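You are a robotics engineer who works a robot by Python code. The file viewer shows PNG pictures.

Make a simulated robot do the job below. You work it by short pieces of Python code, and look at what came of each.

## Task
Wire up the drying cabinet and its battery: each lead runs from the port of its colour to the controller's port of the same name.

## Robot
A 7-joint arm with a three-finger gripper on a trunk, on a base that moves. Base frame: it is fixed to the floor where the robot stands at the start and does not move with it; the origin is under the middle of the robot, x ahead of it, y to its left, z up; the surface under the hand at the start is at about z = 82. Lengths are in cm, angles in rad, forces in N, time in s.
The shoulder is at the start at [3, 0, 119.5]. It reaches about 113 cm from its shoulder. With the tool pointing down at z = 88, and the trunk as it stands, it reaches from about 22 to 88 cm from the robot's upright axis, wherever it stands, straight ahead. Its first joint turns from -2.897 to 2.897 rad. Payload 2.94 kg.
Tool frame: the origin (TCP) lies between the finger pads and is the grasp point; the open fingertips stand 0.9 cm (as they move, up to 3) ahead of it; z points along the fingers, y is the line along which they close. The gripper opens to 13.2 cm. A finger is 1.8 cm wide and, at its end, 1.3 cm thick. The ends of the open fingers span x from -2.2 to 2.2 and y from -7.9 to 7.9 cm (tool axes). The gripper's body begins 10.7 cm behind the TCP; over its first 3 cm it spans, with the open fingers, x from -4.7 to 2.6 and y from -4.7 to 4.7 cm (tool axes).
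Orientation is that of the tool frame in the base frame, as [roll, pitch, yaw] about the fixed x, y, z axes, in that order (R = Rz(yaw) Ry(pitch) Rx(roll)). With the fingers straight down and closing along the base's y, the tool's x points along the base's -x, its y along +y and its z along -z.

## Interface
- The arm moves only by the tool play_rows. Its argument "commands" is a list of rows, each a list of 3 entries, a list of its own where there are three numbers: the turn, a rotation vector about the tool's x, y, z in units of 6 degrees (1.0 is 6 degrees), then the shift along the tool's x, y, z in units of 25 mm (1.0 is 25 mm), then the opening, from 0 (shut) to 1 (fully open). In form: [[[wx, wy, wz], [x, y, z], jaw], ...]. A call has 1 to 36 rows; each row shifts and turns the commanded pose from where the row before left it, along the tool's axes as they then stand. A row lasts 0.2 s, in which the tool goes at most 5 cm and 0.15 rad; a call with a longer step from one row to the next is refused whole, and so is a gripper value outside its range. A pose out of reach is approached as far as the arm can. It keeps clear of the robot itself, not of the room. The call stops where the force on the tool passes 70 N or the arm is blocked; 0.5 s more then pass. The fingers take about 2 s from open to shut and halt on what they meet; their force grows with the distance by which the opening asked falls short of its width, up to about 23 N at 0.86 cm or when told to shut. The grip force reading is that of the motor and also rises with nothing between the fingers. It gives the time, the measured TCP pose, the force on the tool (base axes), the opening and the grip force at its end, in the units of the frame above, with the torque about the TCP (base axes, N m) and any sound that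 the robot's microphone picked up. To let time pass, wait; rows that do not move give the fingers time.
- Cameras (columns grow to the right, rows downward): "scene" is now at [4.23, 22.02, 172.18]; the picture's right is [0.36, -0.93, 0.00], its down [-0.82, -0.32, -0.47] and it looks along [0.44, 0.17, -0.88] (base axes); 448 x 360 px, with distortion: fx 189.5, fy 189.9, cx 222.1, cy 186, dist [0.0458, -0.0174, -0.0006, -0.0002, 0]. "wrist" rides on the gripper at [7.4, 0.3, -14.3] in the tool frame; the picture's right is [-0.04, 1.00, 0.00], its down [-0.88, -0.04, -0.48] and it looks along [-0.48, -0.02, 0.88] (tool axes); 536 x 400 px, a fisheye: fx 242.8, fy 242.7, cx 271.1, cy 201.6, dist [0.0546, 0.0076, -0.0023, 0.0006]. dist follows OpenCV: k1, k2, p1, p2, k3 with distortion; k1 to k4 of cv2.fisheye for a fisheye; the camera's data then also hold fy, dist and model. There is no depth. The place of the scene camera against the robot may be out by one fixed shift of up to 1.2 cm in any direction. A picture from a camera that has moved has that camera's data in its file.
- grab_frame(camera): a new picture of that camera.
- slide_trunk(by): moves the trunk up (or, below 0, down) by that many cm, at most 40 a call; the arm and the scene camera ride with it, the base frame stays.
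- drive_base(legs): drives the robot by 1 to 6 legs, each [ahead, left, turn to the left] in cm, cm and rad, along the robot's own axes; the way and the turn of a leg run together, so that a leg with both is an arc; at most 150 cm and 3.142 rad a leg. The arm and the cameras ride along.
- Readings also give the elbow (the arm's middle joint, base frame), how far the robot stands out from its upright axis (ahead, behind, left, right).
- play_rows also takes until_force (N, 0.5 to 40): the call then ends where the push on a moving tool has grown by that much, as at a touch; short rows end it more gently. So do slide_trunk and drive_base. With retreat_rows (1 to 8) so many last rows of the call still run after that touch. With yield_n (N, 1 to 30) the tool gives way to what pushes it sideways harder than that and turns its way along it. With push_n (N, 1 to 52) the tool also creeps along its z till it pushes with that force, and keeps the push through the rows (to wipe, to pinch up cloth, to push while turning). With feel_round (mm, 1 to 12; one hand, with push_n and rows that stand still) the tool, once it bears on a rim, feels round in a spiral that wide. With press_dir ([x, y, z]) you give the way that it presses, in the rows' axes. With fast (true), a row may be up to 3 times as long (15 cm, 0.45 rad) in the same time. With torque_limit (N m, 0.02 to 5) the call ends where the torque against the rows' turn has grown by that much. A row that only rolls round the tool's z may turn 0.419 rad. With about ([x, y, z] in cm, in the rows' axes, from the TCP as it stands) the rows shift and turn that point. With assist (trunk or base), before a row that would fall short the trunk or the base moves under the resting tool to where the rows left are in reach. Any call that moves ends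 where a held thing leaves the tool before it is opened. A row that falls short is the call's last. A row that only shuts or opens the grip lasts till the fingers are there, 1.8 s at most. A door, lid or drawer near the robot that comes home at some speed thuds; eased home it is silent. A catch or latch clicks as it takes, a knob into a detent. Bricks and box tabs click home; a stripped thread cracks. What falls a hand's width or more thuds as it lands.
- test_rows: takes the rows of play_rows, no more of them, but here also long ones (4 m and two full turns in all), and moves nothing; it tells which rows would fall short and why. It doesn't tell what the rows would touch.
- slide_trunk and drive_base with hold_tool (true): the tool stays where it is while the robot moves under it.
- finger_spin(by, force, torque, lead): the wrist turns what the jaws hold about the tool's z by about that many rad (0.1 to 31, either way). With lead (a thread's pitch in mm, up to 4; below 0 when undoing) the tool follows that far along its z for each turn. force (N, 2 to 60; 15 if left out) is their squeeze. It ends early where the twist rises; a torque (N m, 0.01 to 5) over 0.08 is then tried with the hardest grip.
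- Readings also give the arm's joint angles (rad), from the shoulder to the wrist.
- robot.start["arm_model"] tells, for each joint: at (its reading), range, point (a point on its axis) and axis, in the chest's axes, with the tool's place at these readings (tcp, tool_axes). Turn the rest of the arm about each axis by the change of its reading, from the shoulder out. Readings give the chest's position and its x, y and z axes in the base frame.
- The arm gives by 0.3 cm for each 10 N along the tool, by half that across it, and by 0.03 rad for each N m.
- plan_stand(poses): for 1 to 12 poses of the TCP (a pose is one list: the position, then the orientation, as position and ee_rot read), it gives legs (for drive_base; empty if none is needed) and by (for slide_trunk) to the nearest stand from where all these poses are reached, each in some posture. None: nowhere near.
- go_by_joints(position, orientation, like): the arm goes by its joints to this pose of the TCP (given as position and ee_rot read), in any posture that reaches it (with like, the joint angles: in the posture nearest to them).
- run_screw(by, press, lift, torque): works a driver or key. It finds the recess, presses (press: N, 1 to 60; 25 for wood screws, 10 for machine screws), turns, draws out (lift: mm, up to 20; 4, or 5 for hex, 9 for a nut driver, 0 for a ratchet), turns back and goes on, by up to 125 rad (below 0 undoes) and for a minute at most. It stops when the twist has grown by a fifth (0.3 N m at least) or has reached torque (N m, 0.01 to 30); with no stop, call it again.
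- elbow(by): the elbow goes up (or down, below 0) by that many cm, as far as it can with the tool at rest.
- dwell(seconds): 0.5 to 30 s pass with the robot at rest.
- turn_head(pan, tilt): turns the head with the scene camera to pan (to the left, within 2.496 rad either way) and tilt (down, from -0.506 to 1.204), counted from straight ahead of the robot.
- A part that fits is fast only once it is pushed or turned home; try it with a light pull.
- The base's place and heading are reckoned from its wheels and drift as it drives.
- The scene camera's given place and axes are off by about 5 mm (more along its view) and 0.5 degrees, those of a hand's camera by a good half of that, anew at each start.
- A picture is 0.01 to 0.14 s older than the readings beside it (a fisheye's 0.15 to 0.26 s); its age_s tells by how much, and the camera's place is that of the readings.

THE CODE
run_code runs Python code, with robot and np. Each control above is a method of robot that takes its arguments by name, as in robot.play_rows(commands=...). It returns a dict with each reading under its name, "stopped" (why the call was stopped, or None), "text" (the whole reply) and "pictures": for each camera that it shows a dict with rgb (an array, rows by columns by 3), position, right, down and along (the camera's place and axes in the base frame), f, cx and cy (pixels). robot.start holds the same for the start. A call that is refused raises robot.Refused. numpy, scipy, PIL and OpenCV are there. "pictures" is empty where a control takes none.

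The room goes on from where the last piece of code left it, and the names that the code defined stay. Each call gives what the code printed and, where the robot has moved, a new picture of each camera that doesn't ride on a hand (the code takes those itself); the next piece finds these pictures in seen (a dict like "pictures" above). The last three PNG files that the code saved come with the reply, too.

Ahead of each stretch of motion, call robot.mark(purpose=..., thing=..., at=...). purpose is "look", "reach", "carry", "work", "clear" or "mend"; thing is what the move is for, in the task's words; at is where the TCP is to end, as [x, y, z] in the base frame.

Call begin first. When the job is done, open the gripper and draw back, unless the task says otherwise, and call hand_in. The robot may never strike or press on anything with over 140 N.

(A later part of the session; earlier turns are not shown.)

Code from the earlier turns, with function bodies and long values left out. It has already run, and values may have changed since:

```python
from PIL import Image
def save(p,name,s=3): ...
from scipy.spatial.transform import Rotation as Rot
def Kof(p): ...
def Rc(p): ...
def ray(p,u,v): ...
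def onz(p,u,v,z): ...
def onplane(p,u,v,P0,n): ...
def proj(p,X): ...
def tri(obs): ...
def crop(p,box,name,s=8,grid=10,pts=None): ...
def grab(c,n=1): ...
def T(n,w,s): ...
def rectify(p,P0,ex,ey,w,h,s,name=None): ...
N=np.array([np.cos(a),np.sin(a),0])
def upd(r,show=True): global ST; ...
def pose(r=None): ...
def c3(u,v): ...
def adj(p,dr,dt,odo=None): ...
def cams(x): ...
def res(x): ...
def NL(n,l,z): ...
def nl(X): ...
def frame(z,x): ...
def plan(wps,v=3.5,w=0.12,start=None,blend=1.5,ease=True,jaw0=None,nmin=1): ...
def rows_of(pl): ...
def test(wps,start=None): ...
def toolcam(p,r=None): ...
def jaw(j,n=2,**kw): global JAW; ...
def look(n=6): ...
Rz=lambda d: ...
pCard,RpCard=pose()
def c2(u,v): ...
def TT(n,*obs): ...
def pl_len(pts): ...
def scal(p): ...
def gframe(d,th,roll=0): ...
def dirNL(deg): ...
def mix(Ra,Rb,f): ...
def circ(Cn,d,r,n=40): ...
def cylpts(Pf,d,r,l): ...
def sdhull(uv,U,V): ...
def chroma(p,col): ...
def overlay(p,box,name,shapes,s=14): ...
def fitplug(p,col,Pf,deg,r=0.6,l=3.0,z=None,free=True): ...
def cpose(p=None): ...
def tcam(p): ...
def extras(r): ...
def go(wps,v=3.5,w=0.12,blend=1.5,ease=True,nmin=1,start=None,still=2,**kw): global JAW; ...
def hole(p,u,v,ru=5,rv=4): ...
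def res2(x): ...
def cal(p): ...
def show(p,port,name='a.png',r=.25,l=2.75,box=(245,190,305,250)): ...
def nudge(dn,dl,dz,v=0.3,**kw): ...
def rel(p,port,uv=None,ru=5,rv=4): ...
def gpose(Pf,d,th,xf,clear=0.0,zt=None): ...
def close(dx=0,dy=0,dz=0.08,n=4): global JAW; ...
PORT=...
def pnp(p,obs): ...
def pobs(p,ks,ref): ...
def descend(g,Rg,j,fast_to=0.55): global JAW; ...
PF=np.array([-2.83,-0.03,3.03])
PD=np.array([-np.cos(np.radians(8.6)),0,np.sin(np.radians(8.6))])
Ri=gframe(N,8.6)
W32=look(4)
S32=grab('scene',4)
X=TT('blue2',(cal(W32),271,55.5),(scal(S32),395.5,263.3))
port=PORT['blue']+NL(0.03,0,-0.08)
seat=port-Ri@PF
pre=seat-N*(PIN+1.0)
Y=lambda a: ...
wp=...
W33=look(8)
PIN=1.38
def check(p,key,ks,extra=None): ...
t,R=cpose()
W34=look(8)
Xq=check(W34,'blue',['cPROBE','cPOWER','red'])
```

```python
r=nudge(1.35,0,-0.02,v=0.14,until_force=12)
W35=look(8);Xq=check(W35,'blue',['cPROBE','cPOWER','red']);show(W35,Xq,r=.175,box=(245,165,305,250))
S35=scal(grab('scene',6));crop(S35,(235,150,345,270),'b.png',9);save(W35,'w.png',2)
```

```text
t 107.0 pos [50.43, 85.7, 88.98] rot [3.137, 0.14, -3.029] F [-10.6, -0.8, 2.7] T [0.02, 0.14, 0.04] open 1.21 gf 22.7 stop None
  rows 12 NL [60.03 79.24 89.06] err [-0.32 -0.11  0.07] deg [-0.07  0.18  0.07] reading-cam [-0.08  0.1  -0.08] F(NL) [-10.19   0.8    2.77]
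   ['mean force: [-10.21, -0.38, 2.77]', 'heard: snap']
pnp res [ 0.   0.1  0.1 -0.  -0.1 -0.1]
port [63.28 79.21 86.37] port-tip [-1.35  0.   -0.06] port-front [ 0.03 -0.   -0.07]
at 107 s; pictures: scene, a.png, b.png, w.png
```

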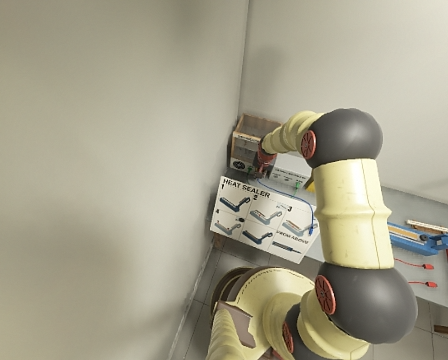

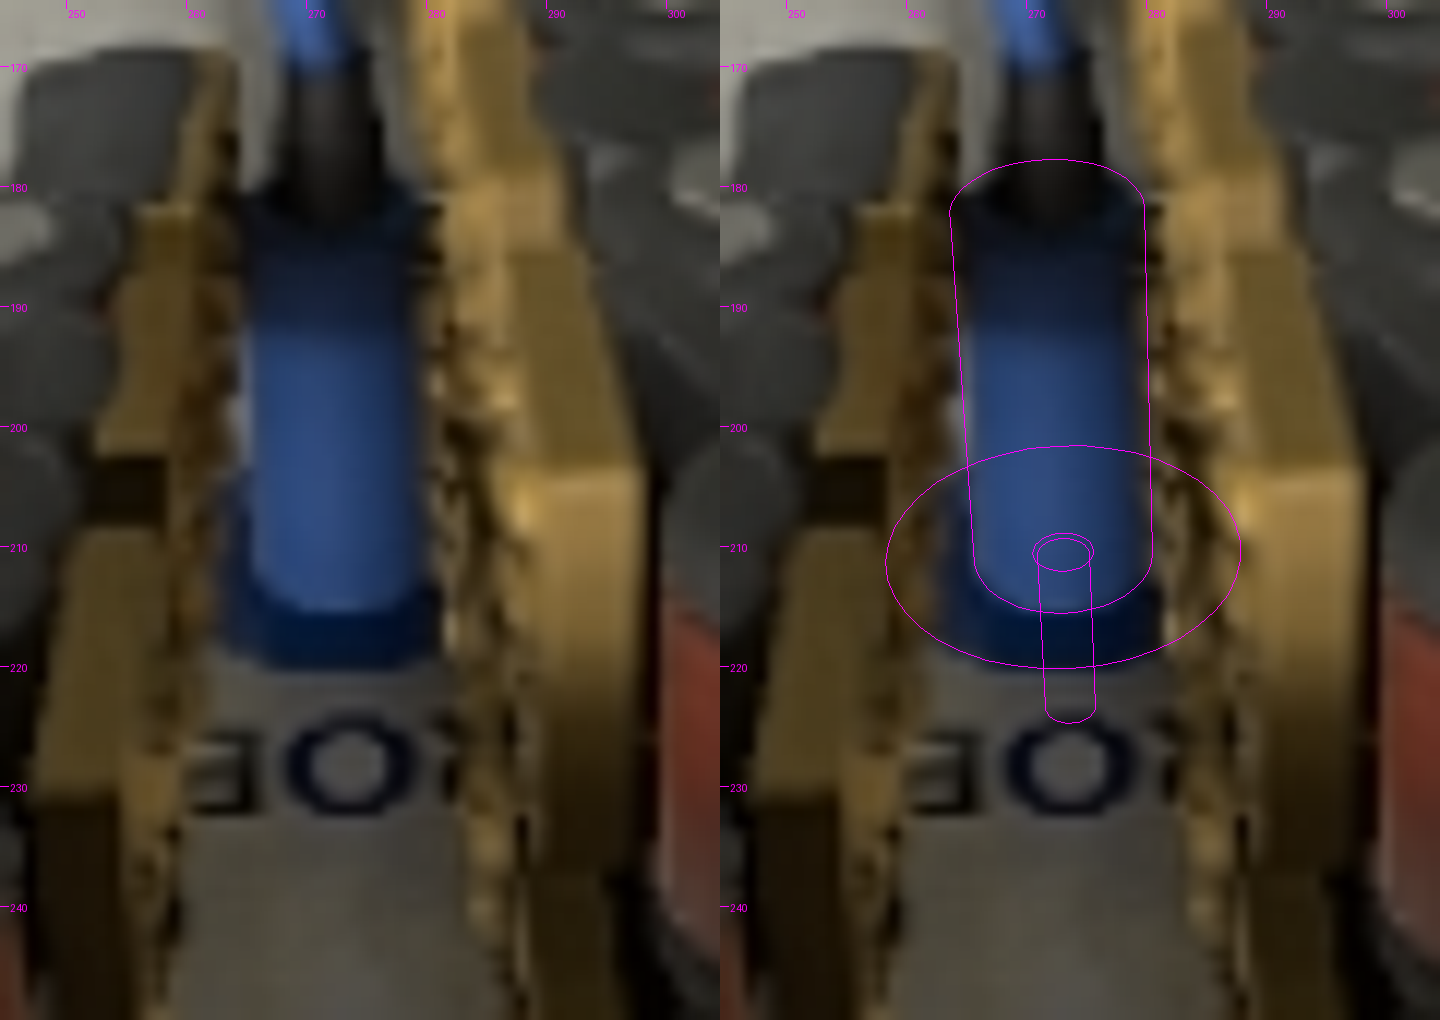

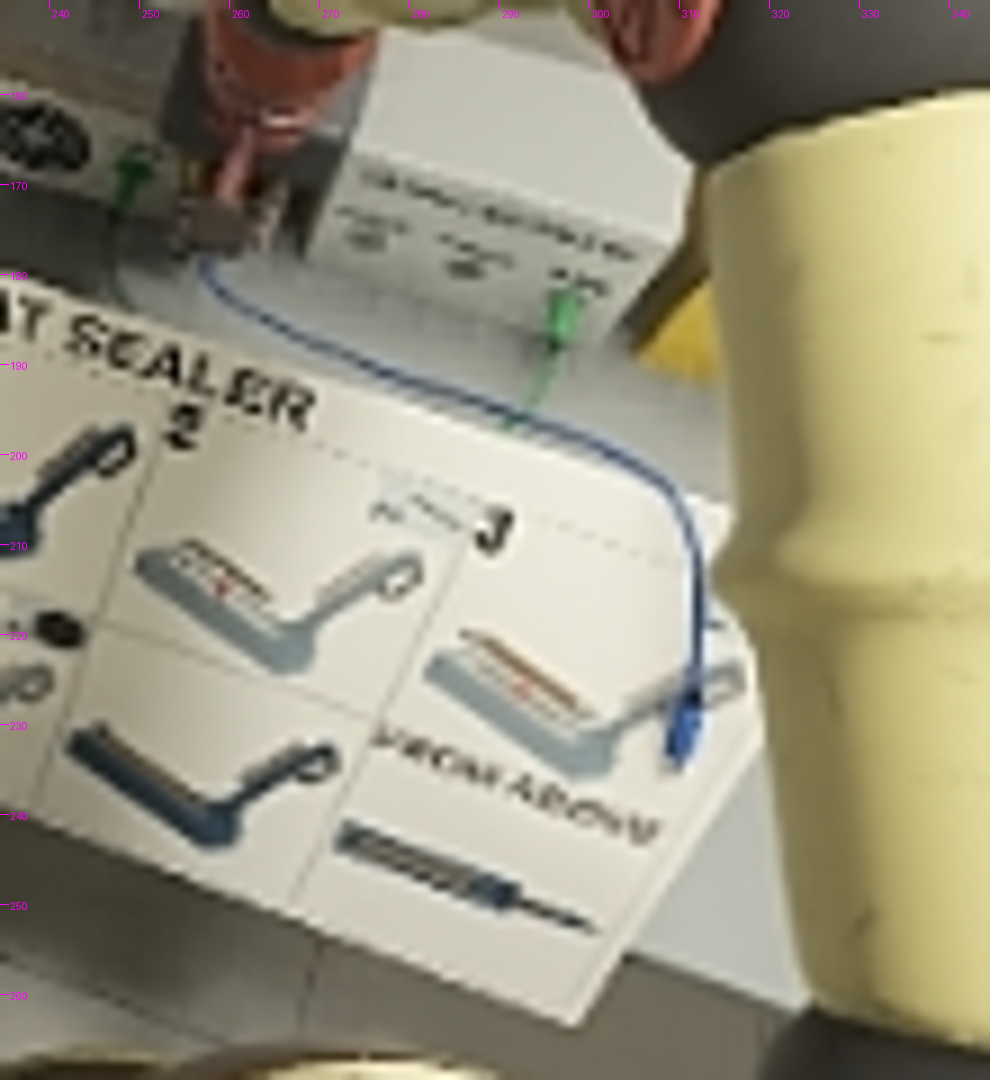

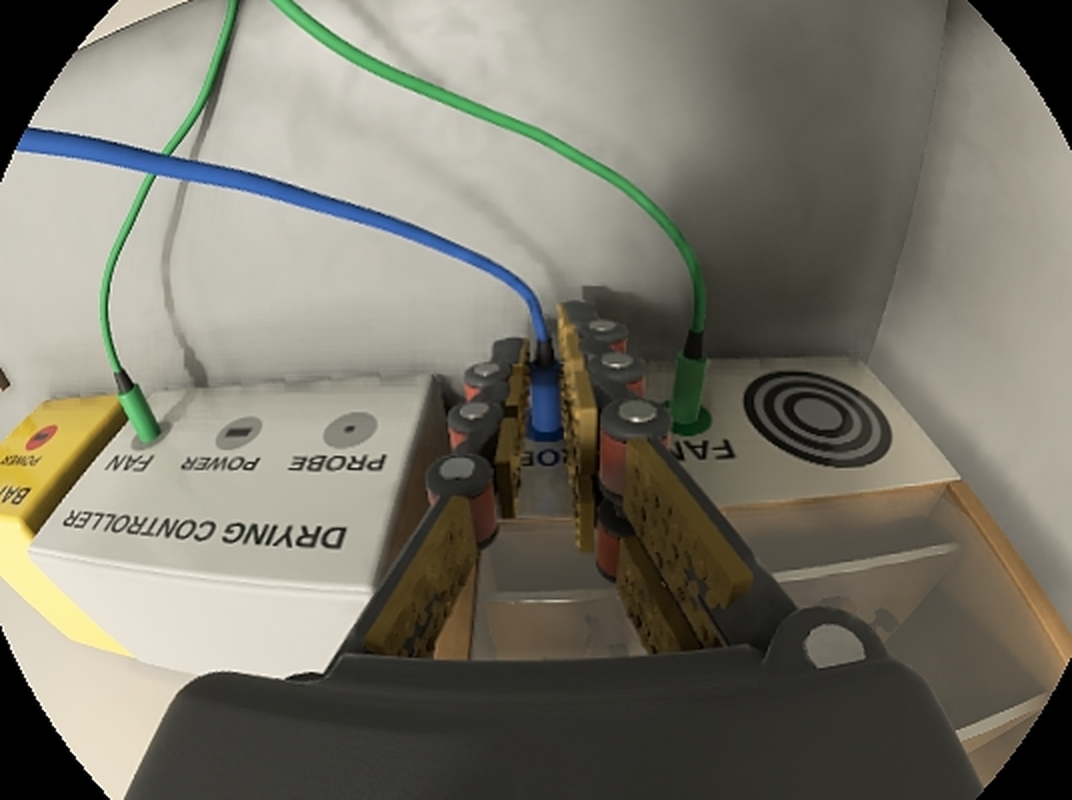

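```python
r=nudge(-0.62,0,-0.04,v=0.2,still=3)
W36=look(8);Xq=check(W36,'blue',['cPROBE','cPOWER','red'])
S36=scal(grab('scene',6))
cN=RpCard[:,1];cP=pCard+cN*0.2
def s9(x,y): return (235+x/9-.5,150+y/9-.5)
for xy,off in [((665,488),.2),((695,545),.6),((698,620),.6),((692,710),.6),((678,762),.6)]:
    print(xy,nl(onplane(S35,*s9(*xy),cP+cN*off,cN)))
print('top edge',nl(onz(S35,*s9(400,395),108.8)),nl(onz(S35,*s9(0,270),108.8)))
def polyresamp(pts,n=200):
    pts=np.array(pts,float);s=np.r_[0,np.cumsum(np.linalg.norm(np.diff(pts,axis=0),axis=1))];q=np.linspace(0,s[-1],n)
    return np.stack([np.interp(q,s,pts[:,k]) for k in range(pts.shape[1])],1)
def curve3d(pa,A,pb,B):
    Bs=polyresamp(B);out=[]
    for a in A:
        best=min((tri([(pa,*a),(pb,*b)]) for b in Bs),key=lambda x:np.abs(x[1]).sum());out.append(best[0]);print(nl(best[0]),np.abs(best[1]).sum().round(1))
    return np.array(out)
Scur=[s9(*x) for x in [(207,262),(210,290),(260,325),(330,357),(430,392),(520,420),(600,450),(665,488),(695,545),(698,620)]]
_=curve3d(cal(W35),[c2(*x) for x in [(533,305),(500,272),(420,235),(330,207),(230,180),(130,159),(30,140)]],S35,Scur)
```

```text
t 108.4 pos [50.41, 85.7, 88.96] rot [3.137, 0.145, -3.031] F [-1.2, -0.8, -1.2] T [-0.11, 0.13, 0.01] open 1.21 gf 23.2 stop None
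  rows 7 NL [60.03 79.44 88.98] err [ 0.62  0.2  -0.03] deg [ 0.01 -0.35 -0.01] reading-cam [-0.1  -0.1  -0.02] F(NL) [-1.66 -0.95 -0.17]
   ['mean force: [-1.54, -1.13, -0.17]']
pnp res [-0.1  0.1  0.1 -0.1 -0.1 -0.1]
port [63.3  79.4  86.33] port-tip [-1.35 -0.01 -0.06] port-front [ 0.03 -0.01 -0.07]
(665, 488) [ 40.47  59.43 108.87]
(695, 545) [ 39.17  57.52 107.48]
(698, 620) [ 37.44  55.98 104.58]
(692, 710) [ 35.19  54.37 100.78]
(678, 762) [33.72 53.77 98.33]
top edge [ 40.91  70.16 108.8 ] [ 40.83  87.54 108.8 ]
[61.07 78.72 80.02] 0.0
[57.96 77.61 83.41] 0.2
[55.38 75.35 86.25] 0.2
[53.5  73.69 88.98] 0.3
[52.06 72.12 90.96] 0.5
[50.86 71.1  92.88] 0.6
[49.87 70.13 94.47] 0.6
at 108 s; pictures: scene
```

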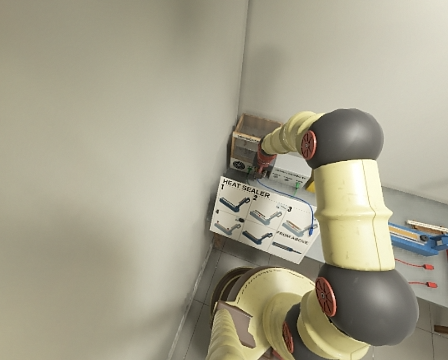

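```python
r=nudge(-0.24,0,-0.02,v=0.2,still=3)
W37=look(6);Xq=check(W37,'blue',['cPROBE','cPOWER','red'])
t,R=cpose()
if nl(r['mean force'])[0]>1.2 and nl(Xq-t-R@PF)[0]<0.12:
    Rp=gframe(dirNL(-134),25);pin=NL(45,64.6,103.5)
    wp=[(t+NL(-1.0,0,3),None,None),(NL(57.5,78.5,100),None,None),(NL(54,74,111),mix(R,Rp,.5),None),(pin-Rp[:,2]*8,Rp,0.22)]
    test(wp+[(pin-Rp[:,2]*2,Rp,None),(NL(55,74,114),Rp,None),(NL(50,55,88),gframe(dirNL(-115),-5),None)])
    robot.mark(purpose='clear',thing='blue plug in the cabinet PROBE port',at=wp[0][0].tolist())
    r=jaw(0.18,1)
    robot.mark(purpose='mend',thing='blue lead, draped over the card',at=(pin-Rp[:,2]*2).tolist())
    r=go(wp,v=3.3,w=0.135,blend=0.9,start=(t+NL(-0.2,0,0),R),still=3)
    W38=look(6);save(W38,'w.png',2);S38=scal(grab('scene',6));crop(S38,(235,150,345,270),'b.png',9)
```

```text
t 109.5 pos [50.22, 85.73, 89.02] rot [3.138, 0.154, -3.033] F [6.6, -2.1, -1.1] T [-0.03, -0.11, -0.03] open 1.21 gf 22.7 stop None
  rows 5 NL [59.92 79.41 89.04] err [ 0.13 -0.03  0.08] deg [ 0.12 -0.49 -0.07] reading-cam [-0.18 -0.02 -0.02] F(NL) [ 5.9  -2.35 -0.57]
   ['mean force: [6.13, -1.66, -0.57]']
pnp res [-0.1  0.1  0.2 -0.1 -0.1 -0. ]
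port [63.28 79.32 86.32] port-tip [-1.29 -0.06 -0.17] port-front [ 0.09 -0.06 -0.16]
every row is in reach
t 111.5 pos [50.4, 85.73, 88.99] rot [3.141, 0.152, -3.032] F [0.0, 0.0, -0.8] T [-0.03, -0.02, 0.03] open 2.36 gf 0.0 stop None
t 117.0 pos [39.2, 71.97, 110.62] rot [-3.14, 0.436, 0.919] F [0.4, 0.6, -1.1] T [-0.01, 0.02, 0.0] open 2.97 gf 0.0 stop None
  rows 26 NL [ 47.2   66.95 110.67] err [-0.15 -0.08 -0.08] deg [-0.03  0.24  0.08] reading-cam [ 0.01  0.04 -0.05] F(NL) [-0.08  0.13 -0.04]
   ['mean force: [-0.09, 0.12, -0.04]']
at 117 s; pictures: scene, w.png, b.png
```

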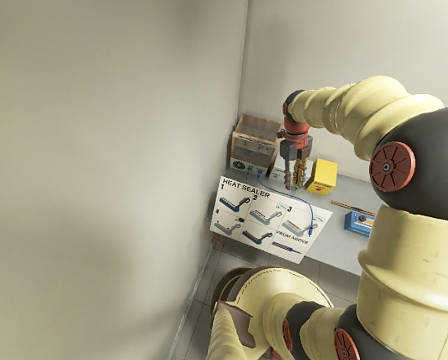

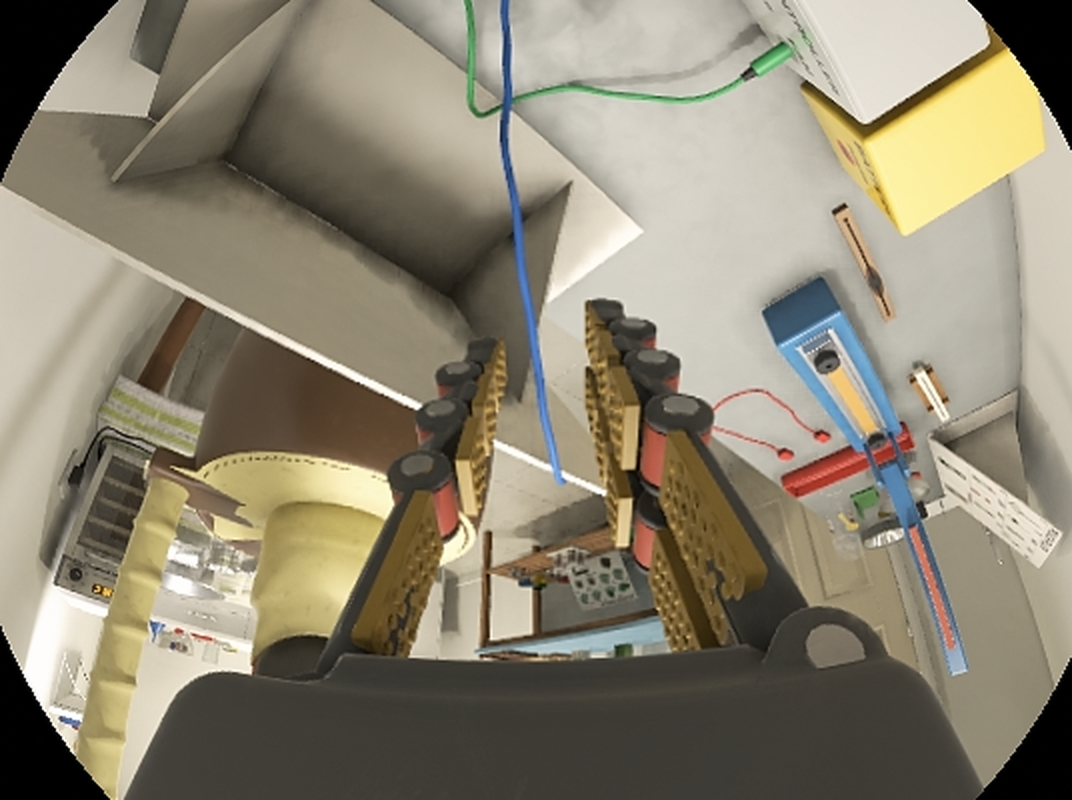

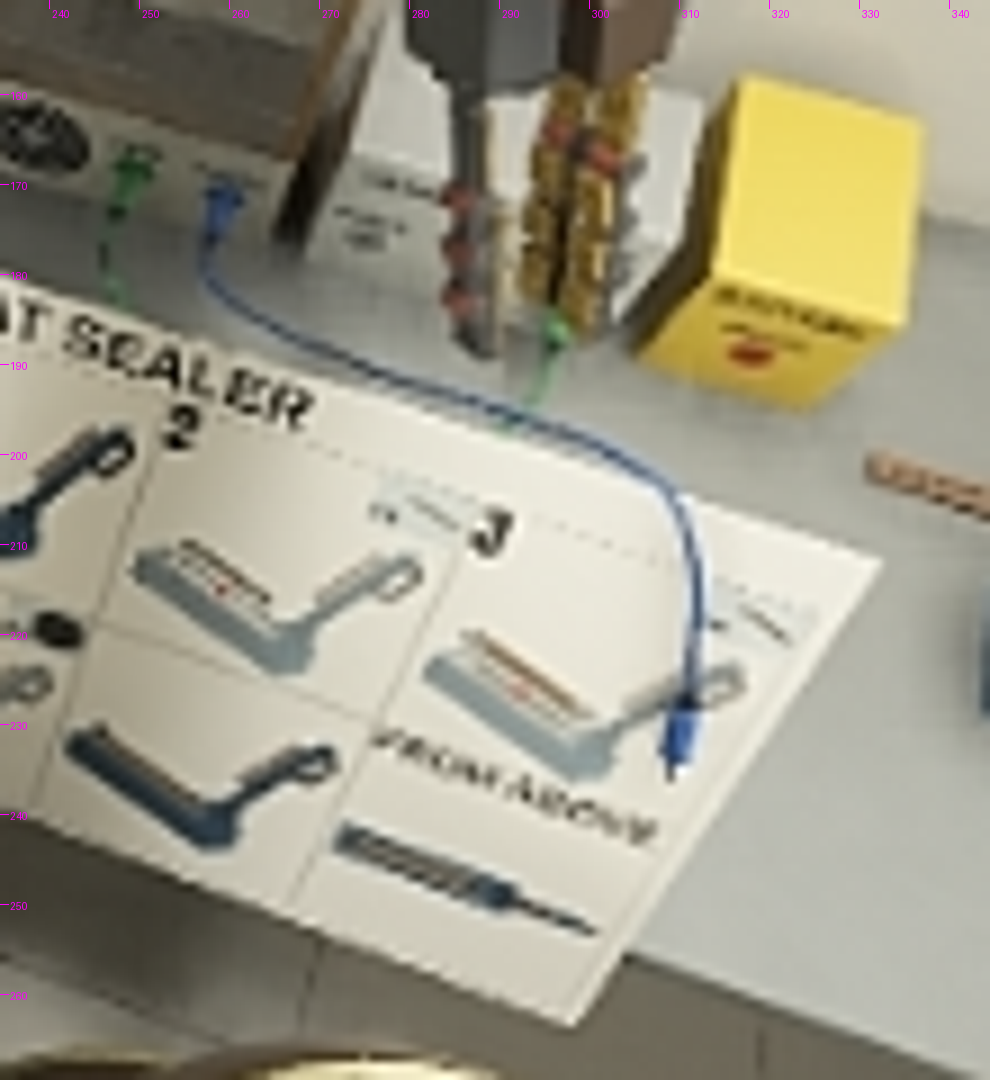

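```python
Scur=[s9(*x) for x in [(207,262),(212,290),(260,325),(330,357),(430,390),(520,416),(600,449),(660,484),(682,510)]]
Cv=curve3d(cal(W38),[c2(*x) for x in [(506,20),(507,100),(505,150),(515,205),(521,270),(531,330),(541,400),(553,455),(561,480)]],S38,Scur)
t,R=cpose(W38);print((Cv-t)@R)
print('edge',nl(onz(cal(W38),*c2(540,466),108.7)),nl(onz(cal(W38),*c2(300,350),108.7)))
```

```text
[51.47 73.33 92.41] 0.2
[49.16 71.02 95.94] 0.1
[47.86 69.85 98.14] 0.2
[ 46.76  68.18 100.  ] 0.0
[ 45.45  66.59 102.33] 0.4
[ 44.35  64.89 104.3 ] 0.4
[ 42.89  62.92 106.51] 0.0
[ 41.53  60.83 108.08] 0.0
[ 40.69  59.44 108.67] 0.0
[[14.61 -1.3  13.31]
 [10.15 -1.37 11.5 ]
 [ 7.64 -1.5  10.26]
 [ 5.06 -1.14  9.41]
 [ 2.21 -0.99  8.18]
 [-0.42 -0.61  7.24]
 [-3.56 -0.3   6.28]
 [-6.45  0.17  5.89]
 [-8.13  0.53  6.03]]
edge [ 41.09  61.31 108.7 ] [ 41.28  73.57 108.7 ]
at 117 s; pictures: none, as the robot has not moved
```

```python
Rp=R@Rot.from_rotvec([0,0,np.radians(-6.8)]).as_matrix()
pin=NL(43.95,64.35,104.9);tg=pin-Rp[:,2]*1.7
print(Rp.T@(Cv[6]-Cv[4]),nl(tg))
r=go([(tg-Rp[:,2]*3,Rp,0.15),(tg,Rp,0.15)],v=0.5,w=0.04,ease=False,blend=1,until_force=3,still=1)
W39=look(6);crop(W39,(200,110,340,280),'a.png',6)
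print(proj(cal(W39),Cv[3:8]))
S39=scal(grab('scene',6));crop(S39,(265,160,335,245),'b.png',10)
```

```text
[-5.82  0.   -1.9 ] [ 44.45  64.87 106.44]
t 119.8 pos [36.61, 69.54, 106.39] rot [-3.084, 0.434, 1.043] F [0.4, -0.2, 0.2] T [-0.01, 0.02, 0.0] open 1.96 gf 0.0 stop None
  rows 13 NL [ 44.39  64.88 106.49] err [-0.07  0.01  0.06] deg [-0.    0.03 -0.4 ] reading-cam [-0.03 -0.   -0.1 ] F(NL) [ 0.37 -0.24  0.2 ]
[[270.7   89.38]
 [269.97 131.79]
 [272.7  172.21]
 [273.83 217.84]
 [277.01 252.1 ]]
at 120 s; pictures: scene, a.png, b.png
```

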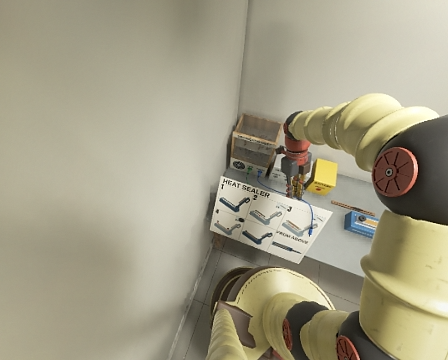

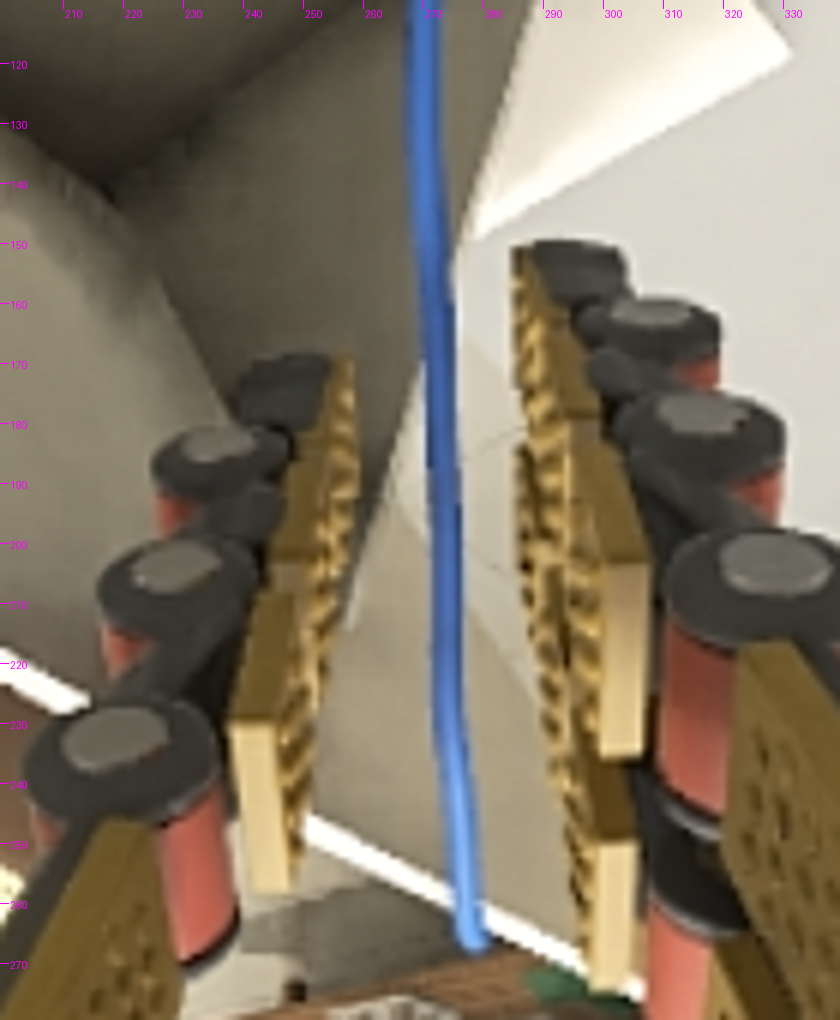

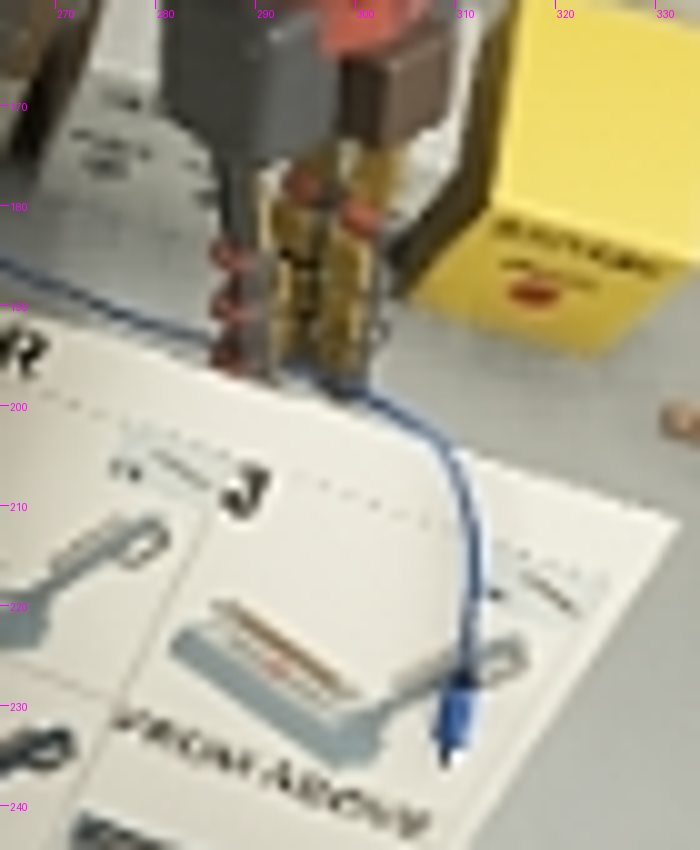

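```python
r=close(0,0,0,n=2)
if r['opening']>0.15:
    R2_=gframe(dirNL(-105),22)
    wp=[]
    for P_,f in [(NL(47.5,67.5,108.5),.15),(NL(53,71,111),.55),(NL(58,72.5,111.5),1.)]:
        Rm=mix(Rp,R2_,f);T_=P_-Rm[:,2]*1.7;wp.append((T_,Rm,None));print('span',np.linalg.norm(T_+Rm@[2.2,0,2.45]-NL(59.6,79.3,86.4)))
    robot.mark(purpose='mend',thing='blue lead, off the card and onto the bench',at=NL(51,57,87).tolist())
    r=go(wp,v=0.55,w=0.05,blend=2,ease=False,until_force=3,still=0)
    W40=look(4);save(W40,'w.png',2);S40=scal(grab('scene',6));crop(S40,(235,130,345,250),'b.png',9)
```

```text
t 121.4 pos [36.77, 69.61, 106.58] rot [-3.082, 0.439, 1.043] F [0.6, 0.0, -0.6] T [0.04, 0.02, -0.03] open 0.25 gf 22.9 stop None
   ['mean force: [-0.31, -0.16, 0.14]']
span 25.56394949804077
span 24.719167384551554
span 24.153063414119764
t 129.1 pos [49.3, 79.36, 112.96] rot [3.131, 0.387, 1.427] F [0.4, -0.3, -0.7] T [0.0, 0.01, -0.03] open 0.25 gf 22.8 stop None
  rows 33 NL [ 57.98  73.22 112.91] err [-0.18  0.11 -0.16] deg [-0.1  -0.44  0.36] reading-cam [ 0.11 -0.05  0.05] F(NL) [ 0.36 -0.34 -0.7 ]
at 135 s; pictures: scene, w.png, b.png
```

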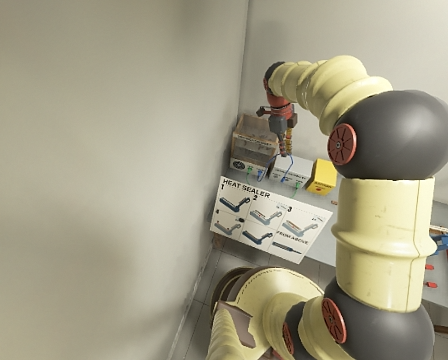

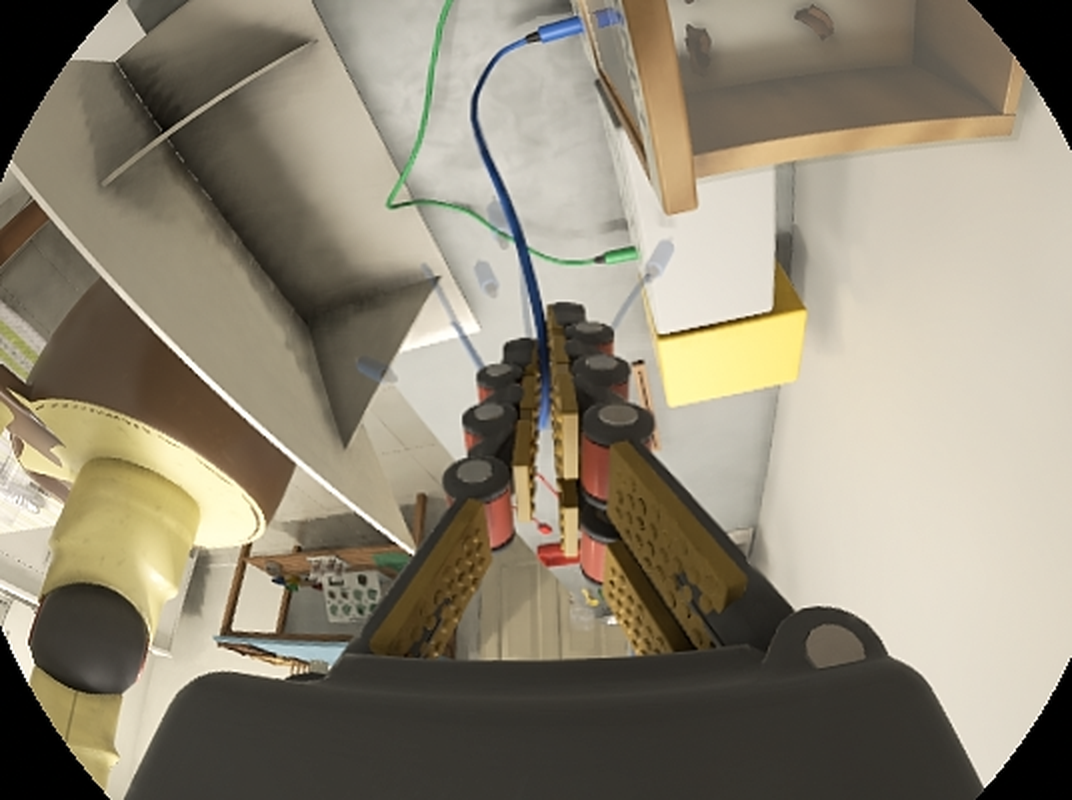

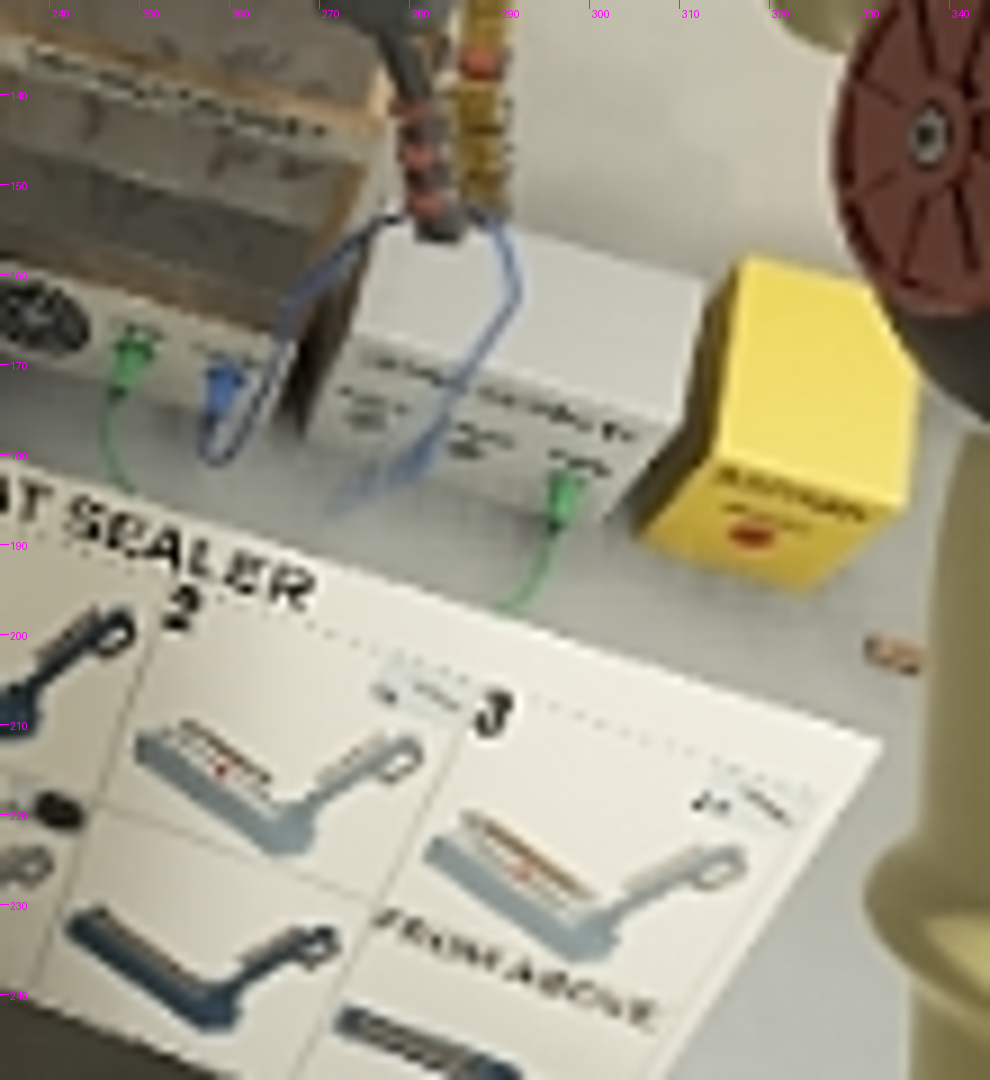

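```python
r=upd(robot.dwell(seconds=1.5))
W41=look(1);S41=scal(grab('scene',1));W41b=grab('wrist')
a=np.hstack([W41['rgb'][0:260,170:350],W41b['rgb'][0:260,170:350]]);Image.fromarray(a).resize((1440,1040),Image.BICUBIC).save('a.png')
crop(S41,(235,130,345,250),'b.png',9)
```

```text
t 136.1 pos [49.4, 79.46, 113.01] rot [3.131, 0.387, 1.427] F [0.3, -0.1, -0.6] T [0.02, -0.01, 0.02] open 0.25 gf 23.0 stop None
at 136 s; pictures: scene, a.png, b.png
```

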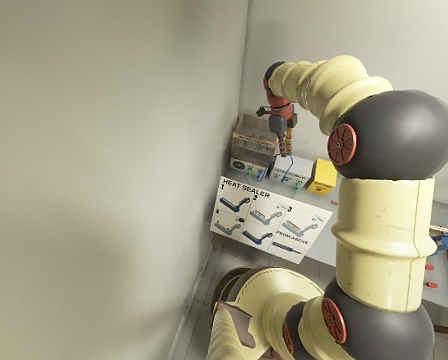

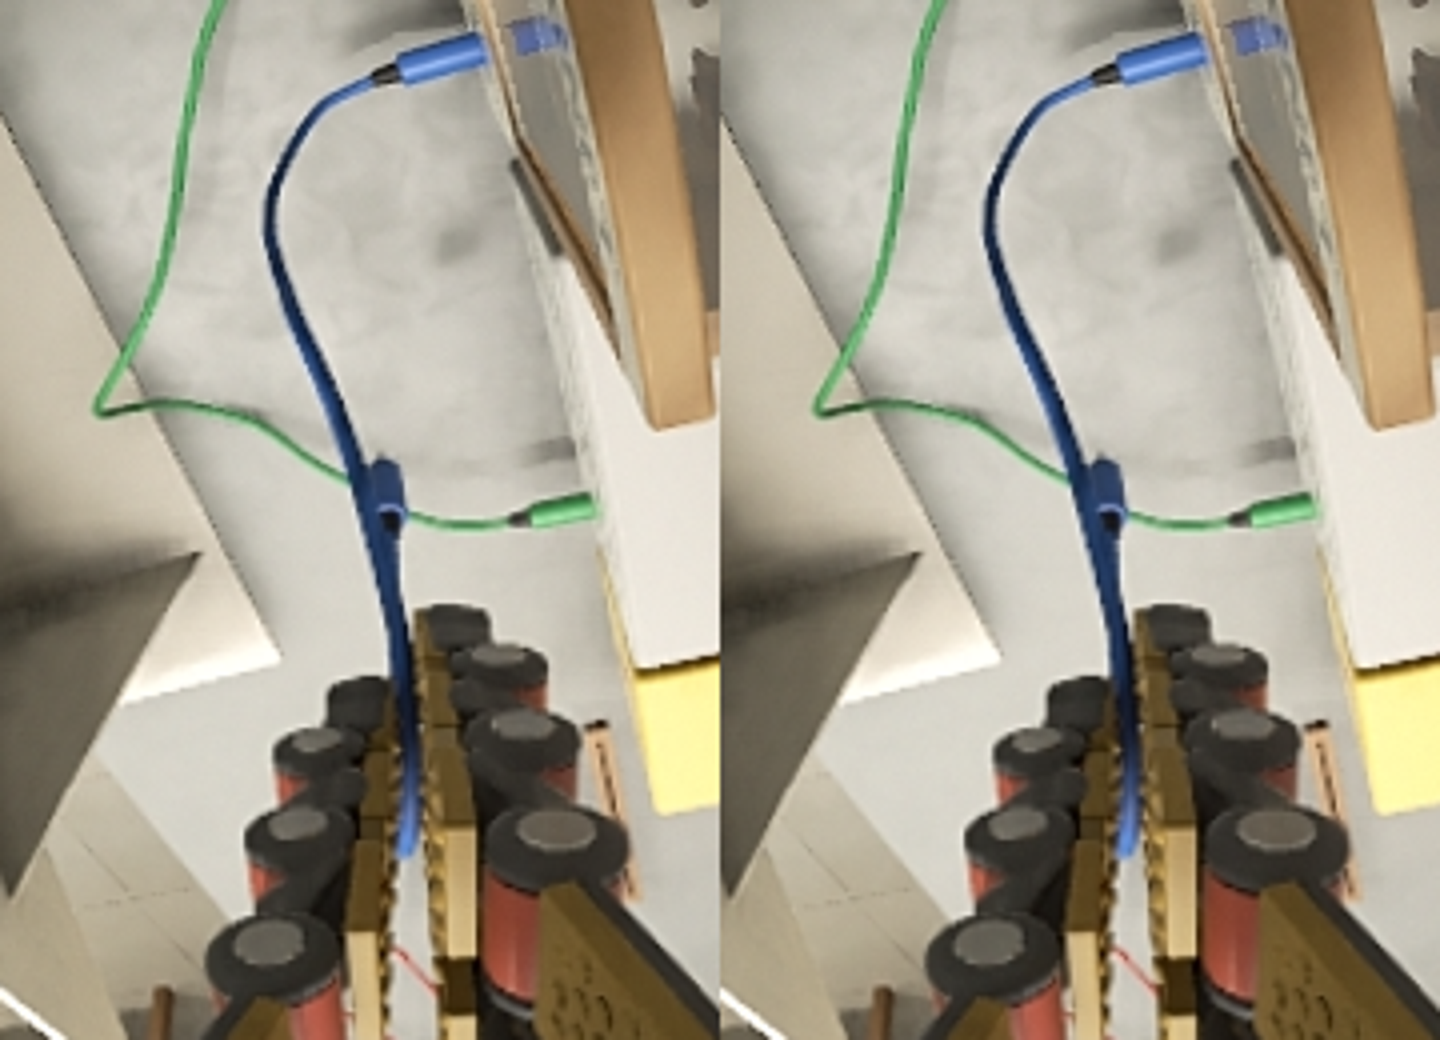

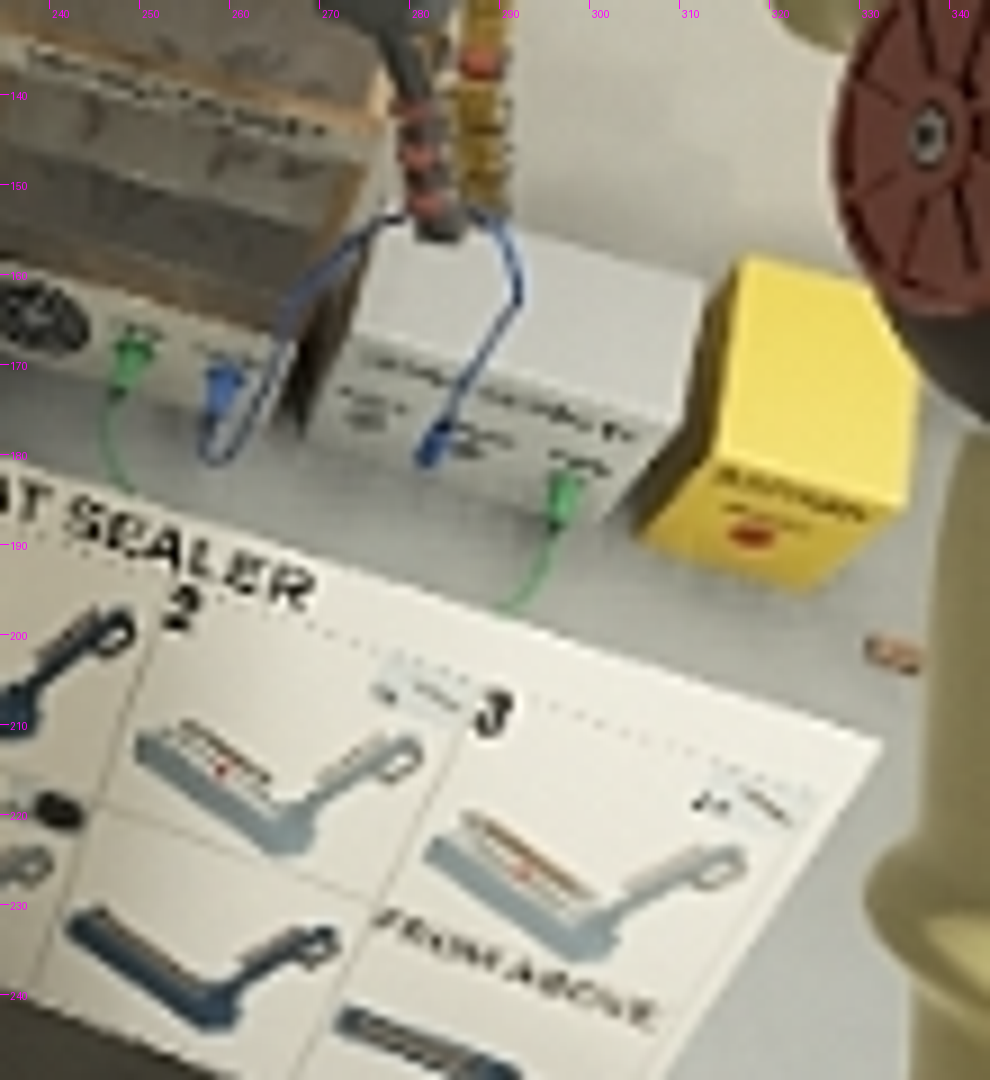

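```python
t,R=cpose()
X=TT('plug',(cal(W41),170+388/4-.5,490/4-.5),(S41,235+433/9-.5,130+447/9-.5));pn=t+R[:,2]*1.7;off=nl(X-pn);print(off)
zt_=82.0+2.75-off[2]
wp=[]
for P_,Rm in [(NL(54.5,64,zt_+6.5),gframe(dirNL(-102),22)),(NL(53,58.6,zt_+0.6),gframe(dirNL(-100),22)),(NL(53.1,58.8,zt_-0.8),gframe(dirNL(-100),22)),(NL(53.8,64.5,zt_-4.5),gframe(dirNL(-100),12)),(NL(54.3,69,91),gframe(dirNL(-100),2)),(NL(54.3,70,85.5),gframe(dirNL(-100),-5))]:
    T_=P_-Rm[:,2]*1.7;wp.append((T_,Rm,None));print('span',np.linalg.norm(T_+Rm@[2.2,0,2.45]-NL(59.6,79.3,86.4)),nl(P_))
test(wp)
```

```text
plug [56.28 68.25 95.7 ] [ 0.2  0.2 -0.1  0. ]
[ -1.6   -4.32 -15.67]
span 23.82887834242616 [ 54.5   64.   106.92]
span 23.89580505297644 [ 53.    58.6  101.02]
span 22.96723074161773 [53.1  58.8  99.62]
span 16.24260353227273 [53.8  64.5  95.92]
span 10.250278737909985 [54.3 69.  91. ]
span 8.73472975235283 [54.3 70.  85.5]
every row is in reach
at 136 s; pictures: scene
```

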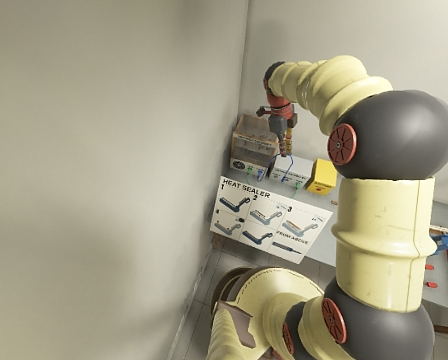

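```python
robot.mark(purpose='mend',thing='blue lead, off the card and onto the bench',at=NL(54.3,67,87.5).tolist())
Rm=gframe(dirNL(-100),2)
r=go(wp[:4]+[(NL(54.2,67,92)-Rm[:,2]*1.7,Rm,None)],v=1.3,w=0.06,blend=1.0,still=1)
W42=look(2);save(W42,'w.png',2);S42=scal(grab('scene',2));crop(S42,(235,130,345,250),'b.png',9)
```

```text
t 141.6 pos [46.02, 72.79, 93.82] rot [-3.135, 0.032, 1.51] F [-0.8, -0.1, -0.4] T [0.0, 0.0, -0.01] open 0.25 gf 23.2 stop None
  rows 27 NL [54.08 67.   93.74] err [-0.13 -0.05  0.04] deg [ 0.21  0.2  -0.12] reading-cam [0.   0.01 0.08] F(NL) [-0.81 -0.01 -0.4 ]
at 142 s; pictures: scene, w.png, b.png
```

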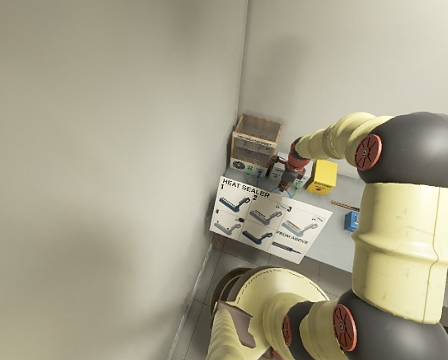

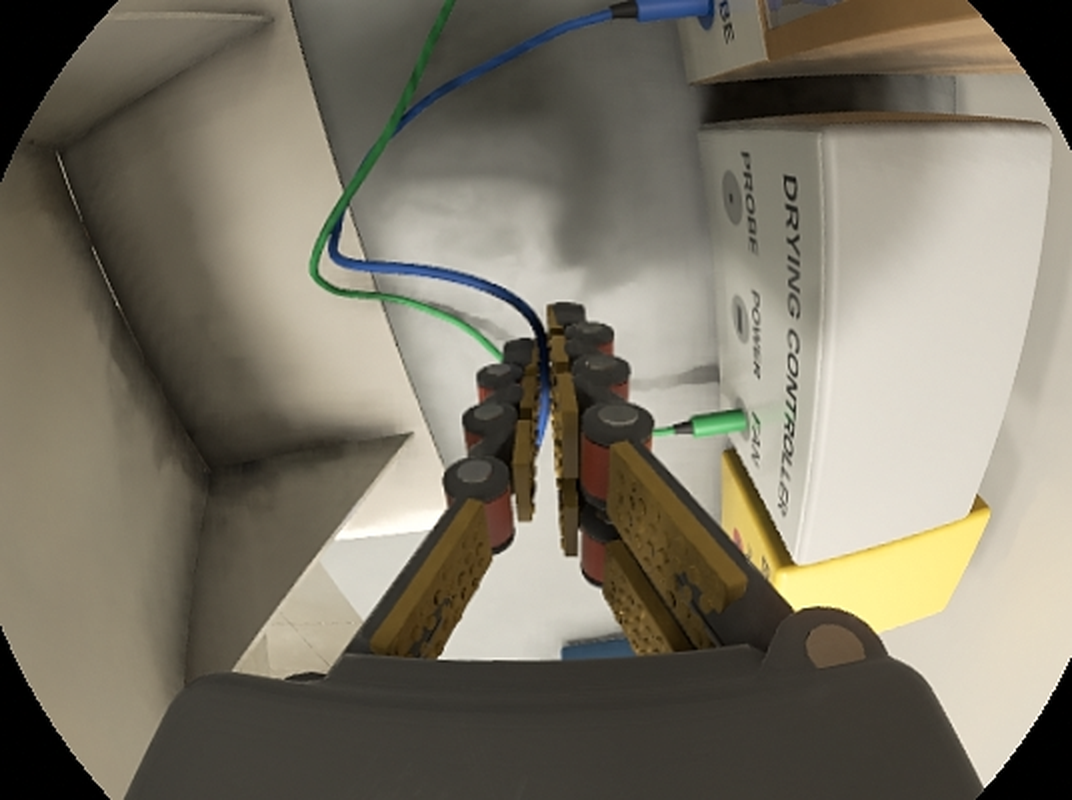

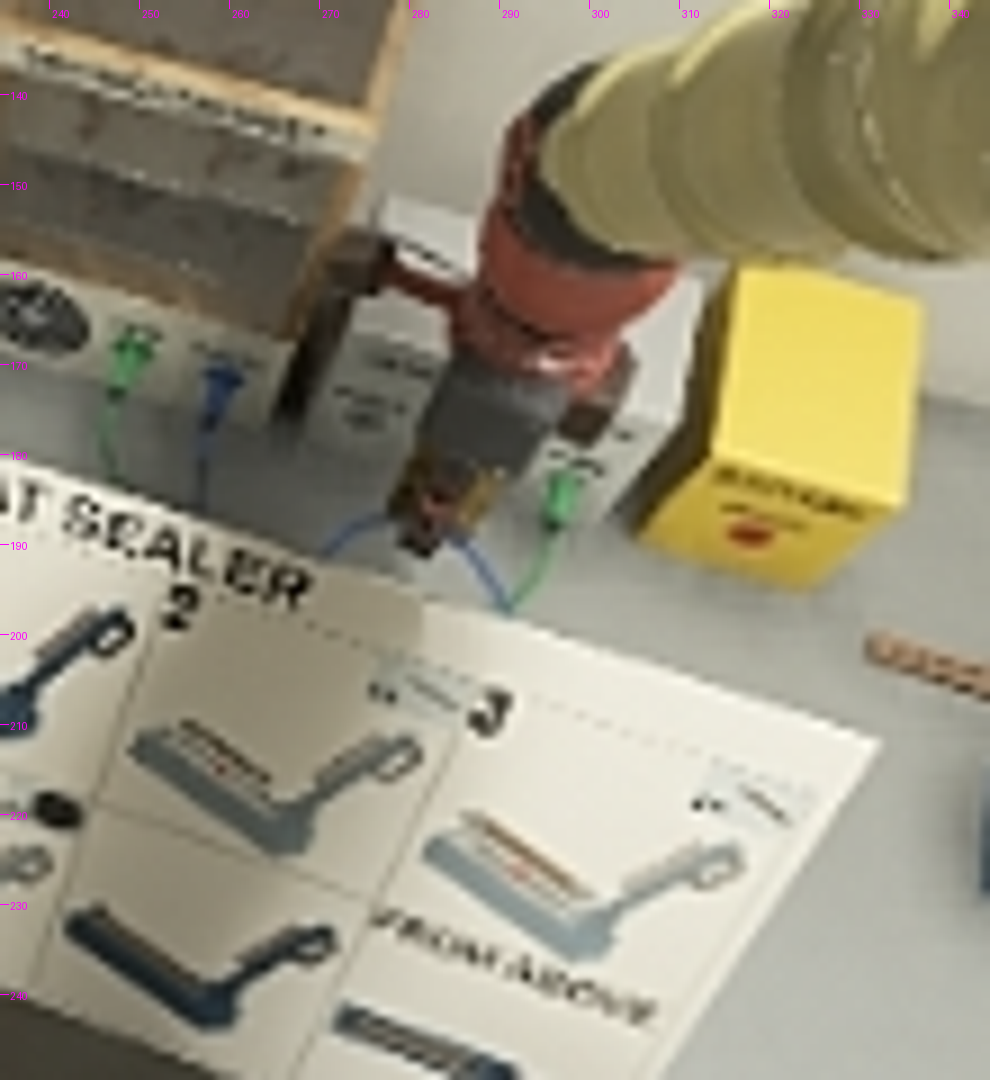

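```python
Rm=gframe(dirNL(-88),-5)
r=go([(NL(54.2,66,86.3)-Rm[:,2]*1.7,Rm,None)],v=1.2,w=0.06,blend=1.0,still=1)
W43=look(2);save(W43,'a.png',2)
robot.mark(purpose='clear',thing='blue lead on the bench',at=NL(53,62,93).tolist())
r=jaw(0.18,2)
W44=look(2);save(W44,'w.png',2)
```

```text
t 143.5 pos [46.39, 71.64, 88.04] rot [-3.14, -0.084, 1.721] F [0.1, 0.2, -0.3] T [-0.01, 0.02, 0.03] open 0.25 gf 23.0 stop None
  rows 8 NL [54.33 65.74 87.98] err [ 0.13 -0.11 -0.01] deg [-0.14  0.07  0.1 ] reading-cam [-0.02  0.1   0.06] F(NL) [ 0.12  0.19 -0.3 ]
t 144.4 pos [46.43, 71.58, 88.09] rot [-3.138, -0.083, 1.721] F [-0.1, -1.0, 0.7] T [0.0, -0.01, 0.03] open 2.34 gf 0.0 stop None
at 144 s; pictures: scene, a.png, w.png
```

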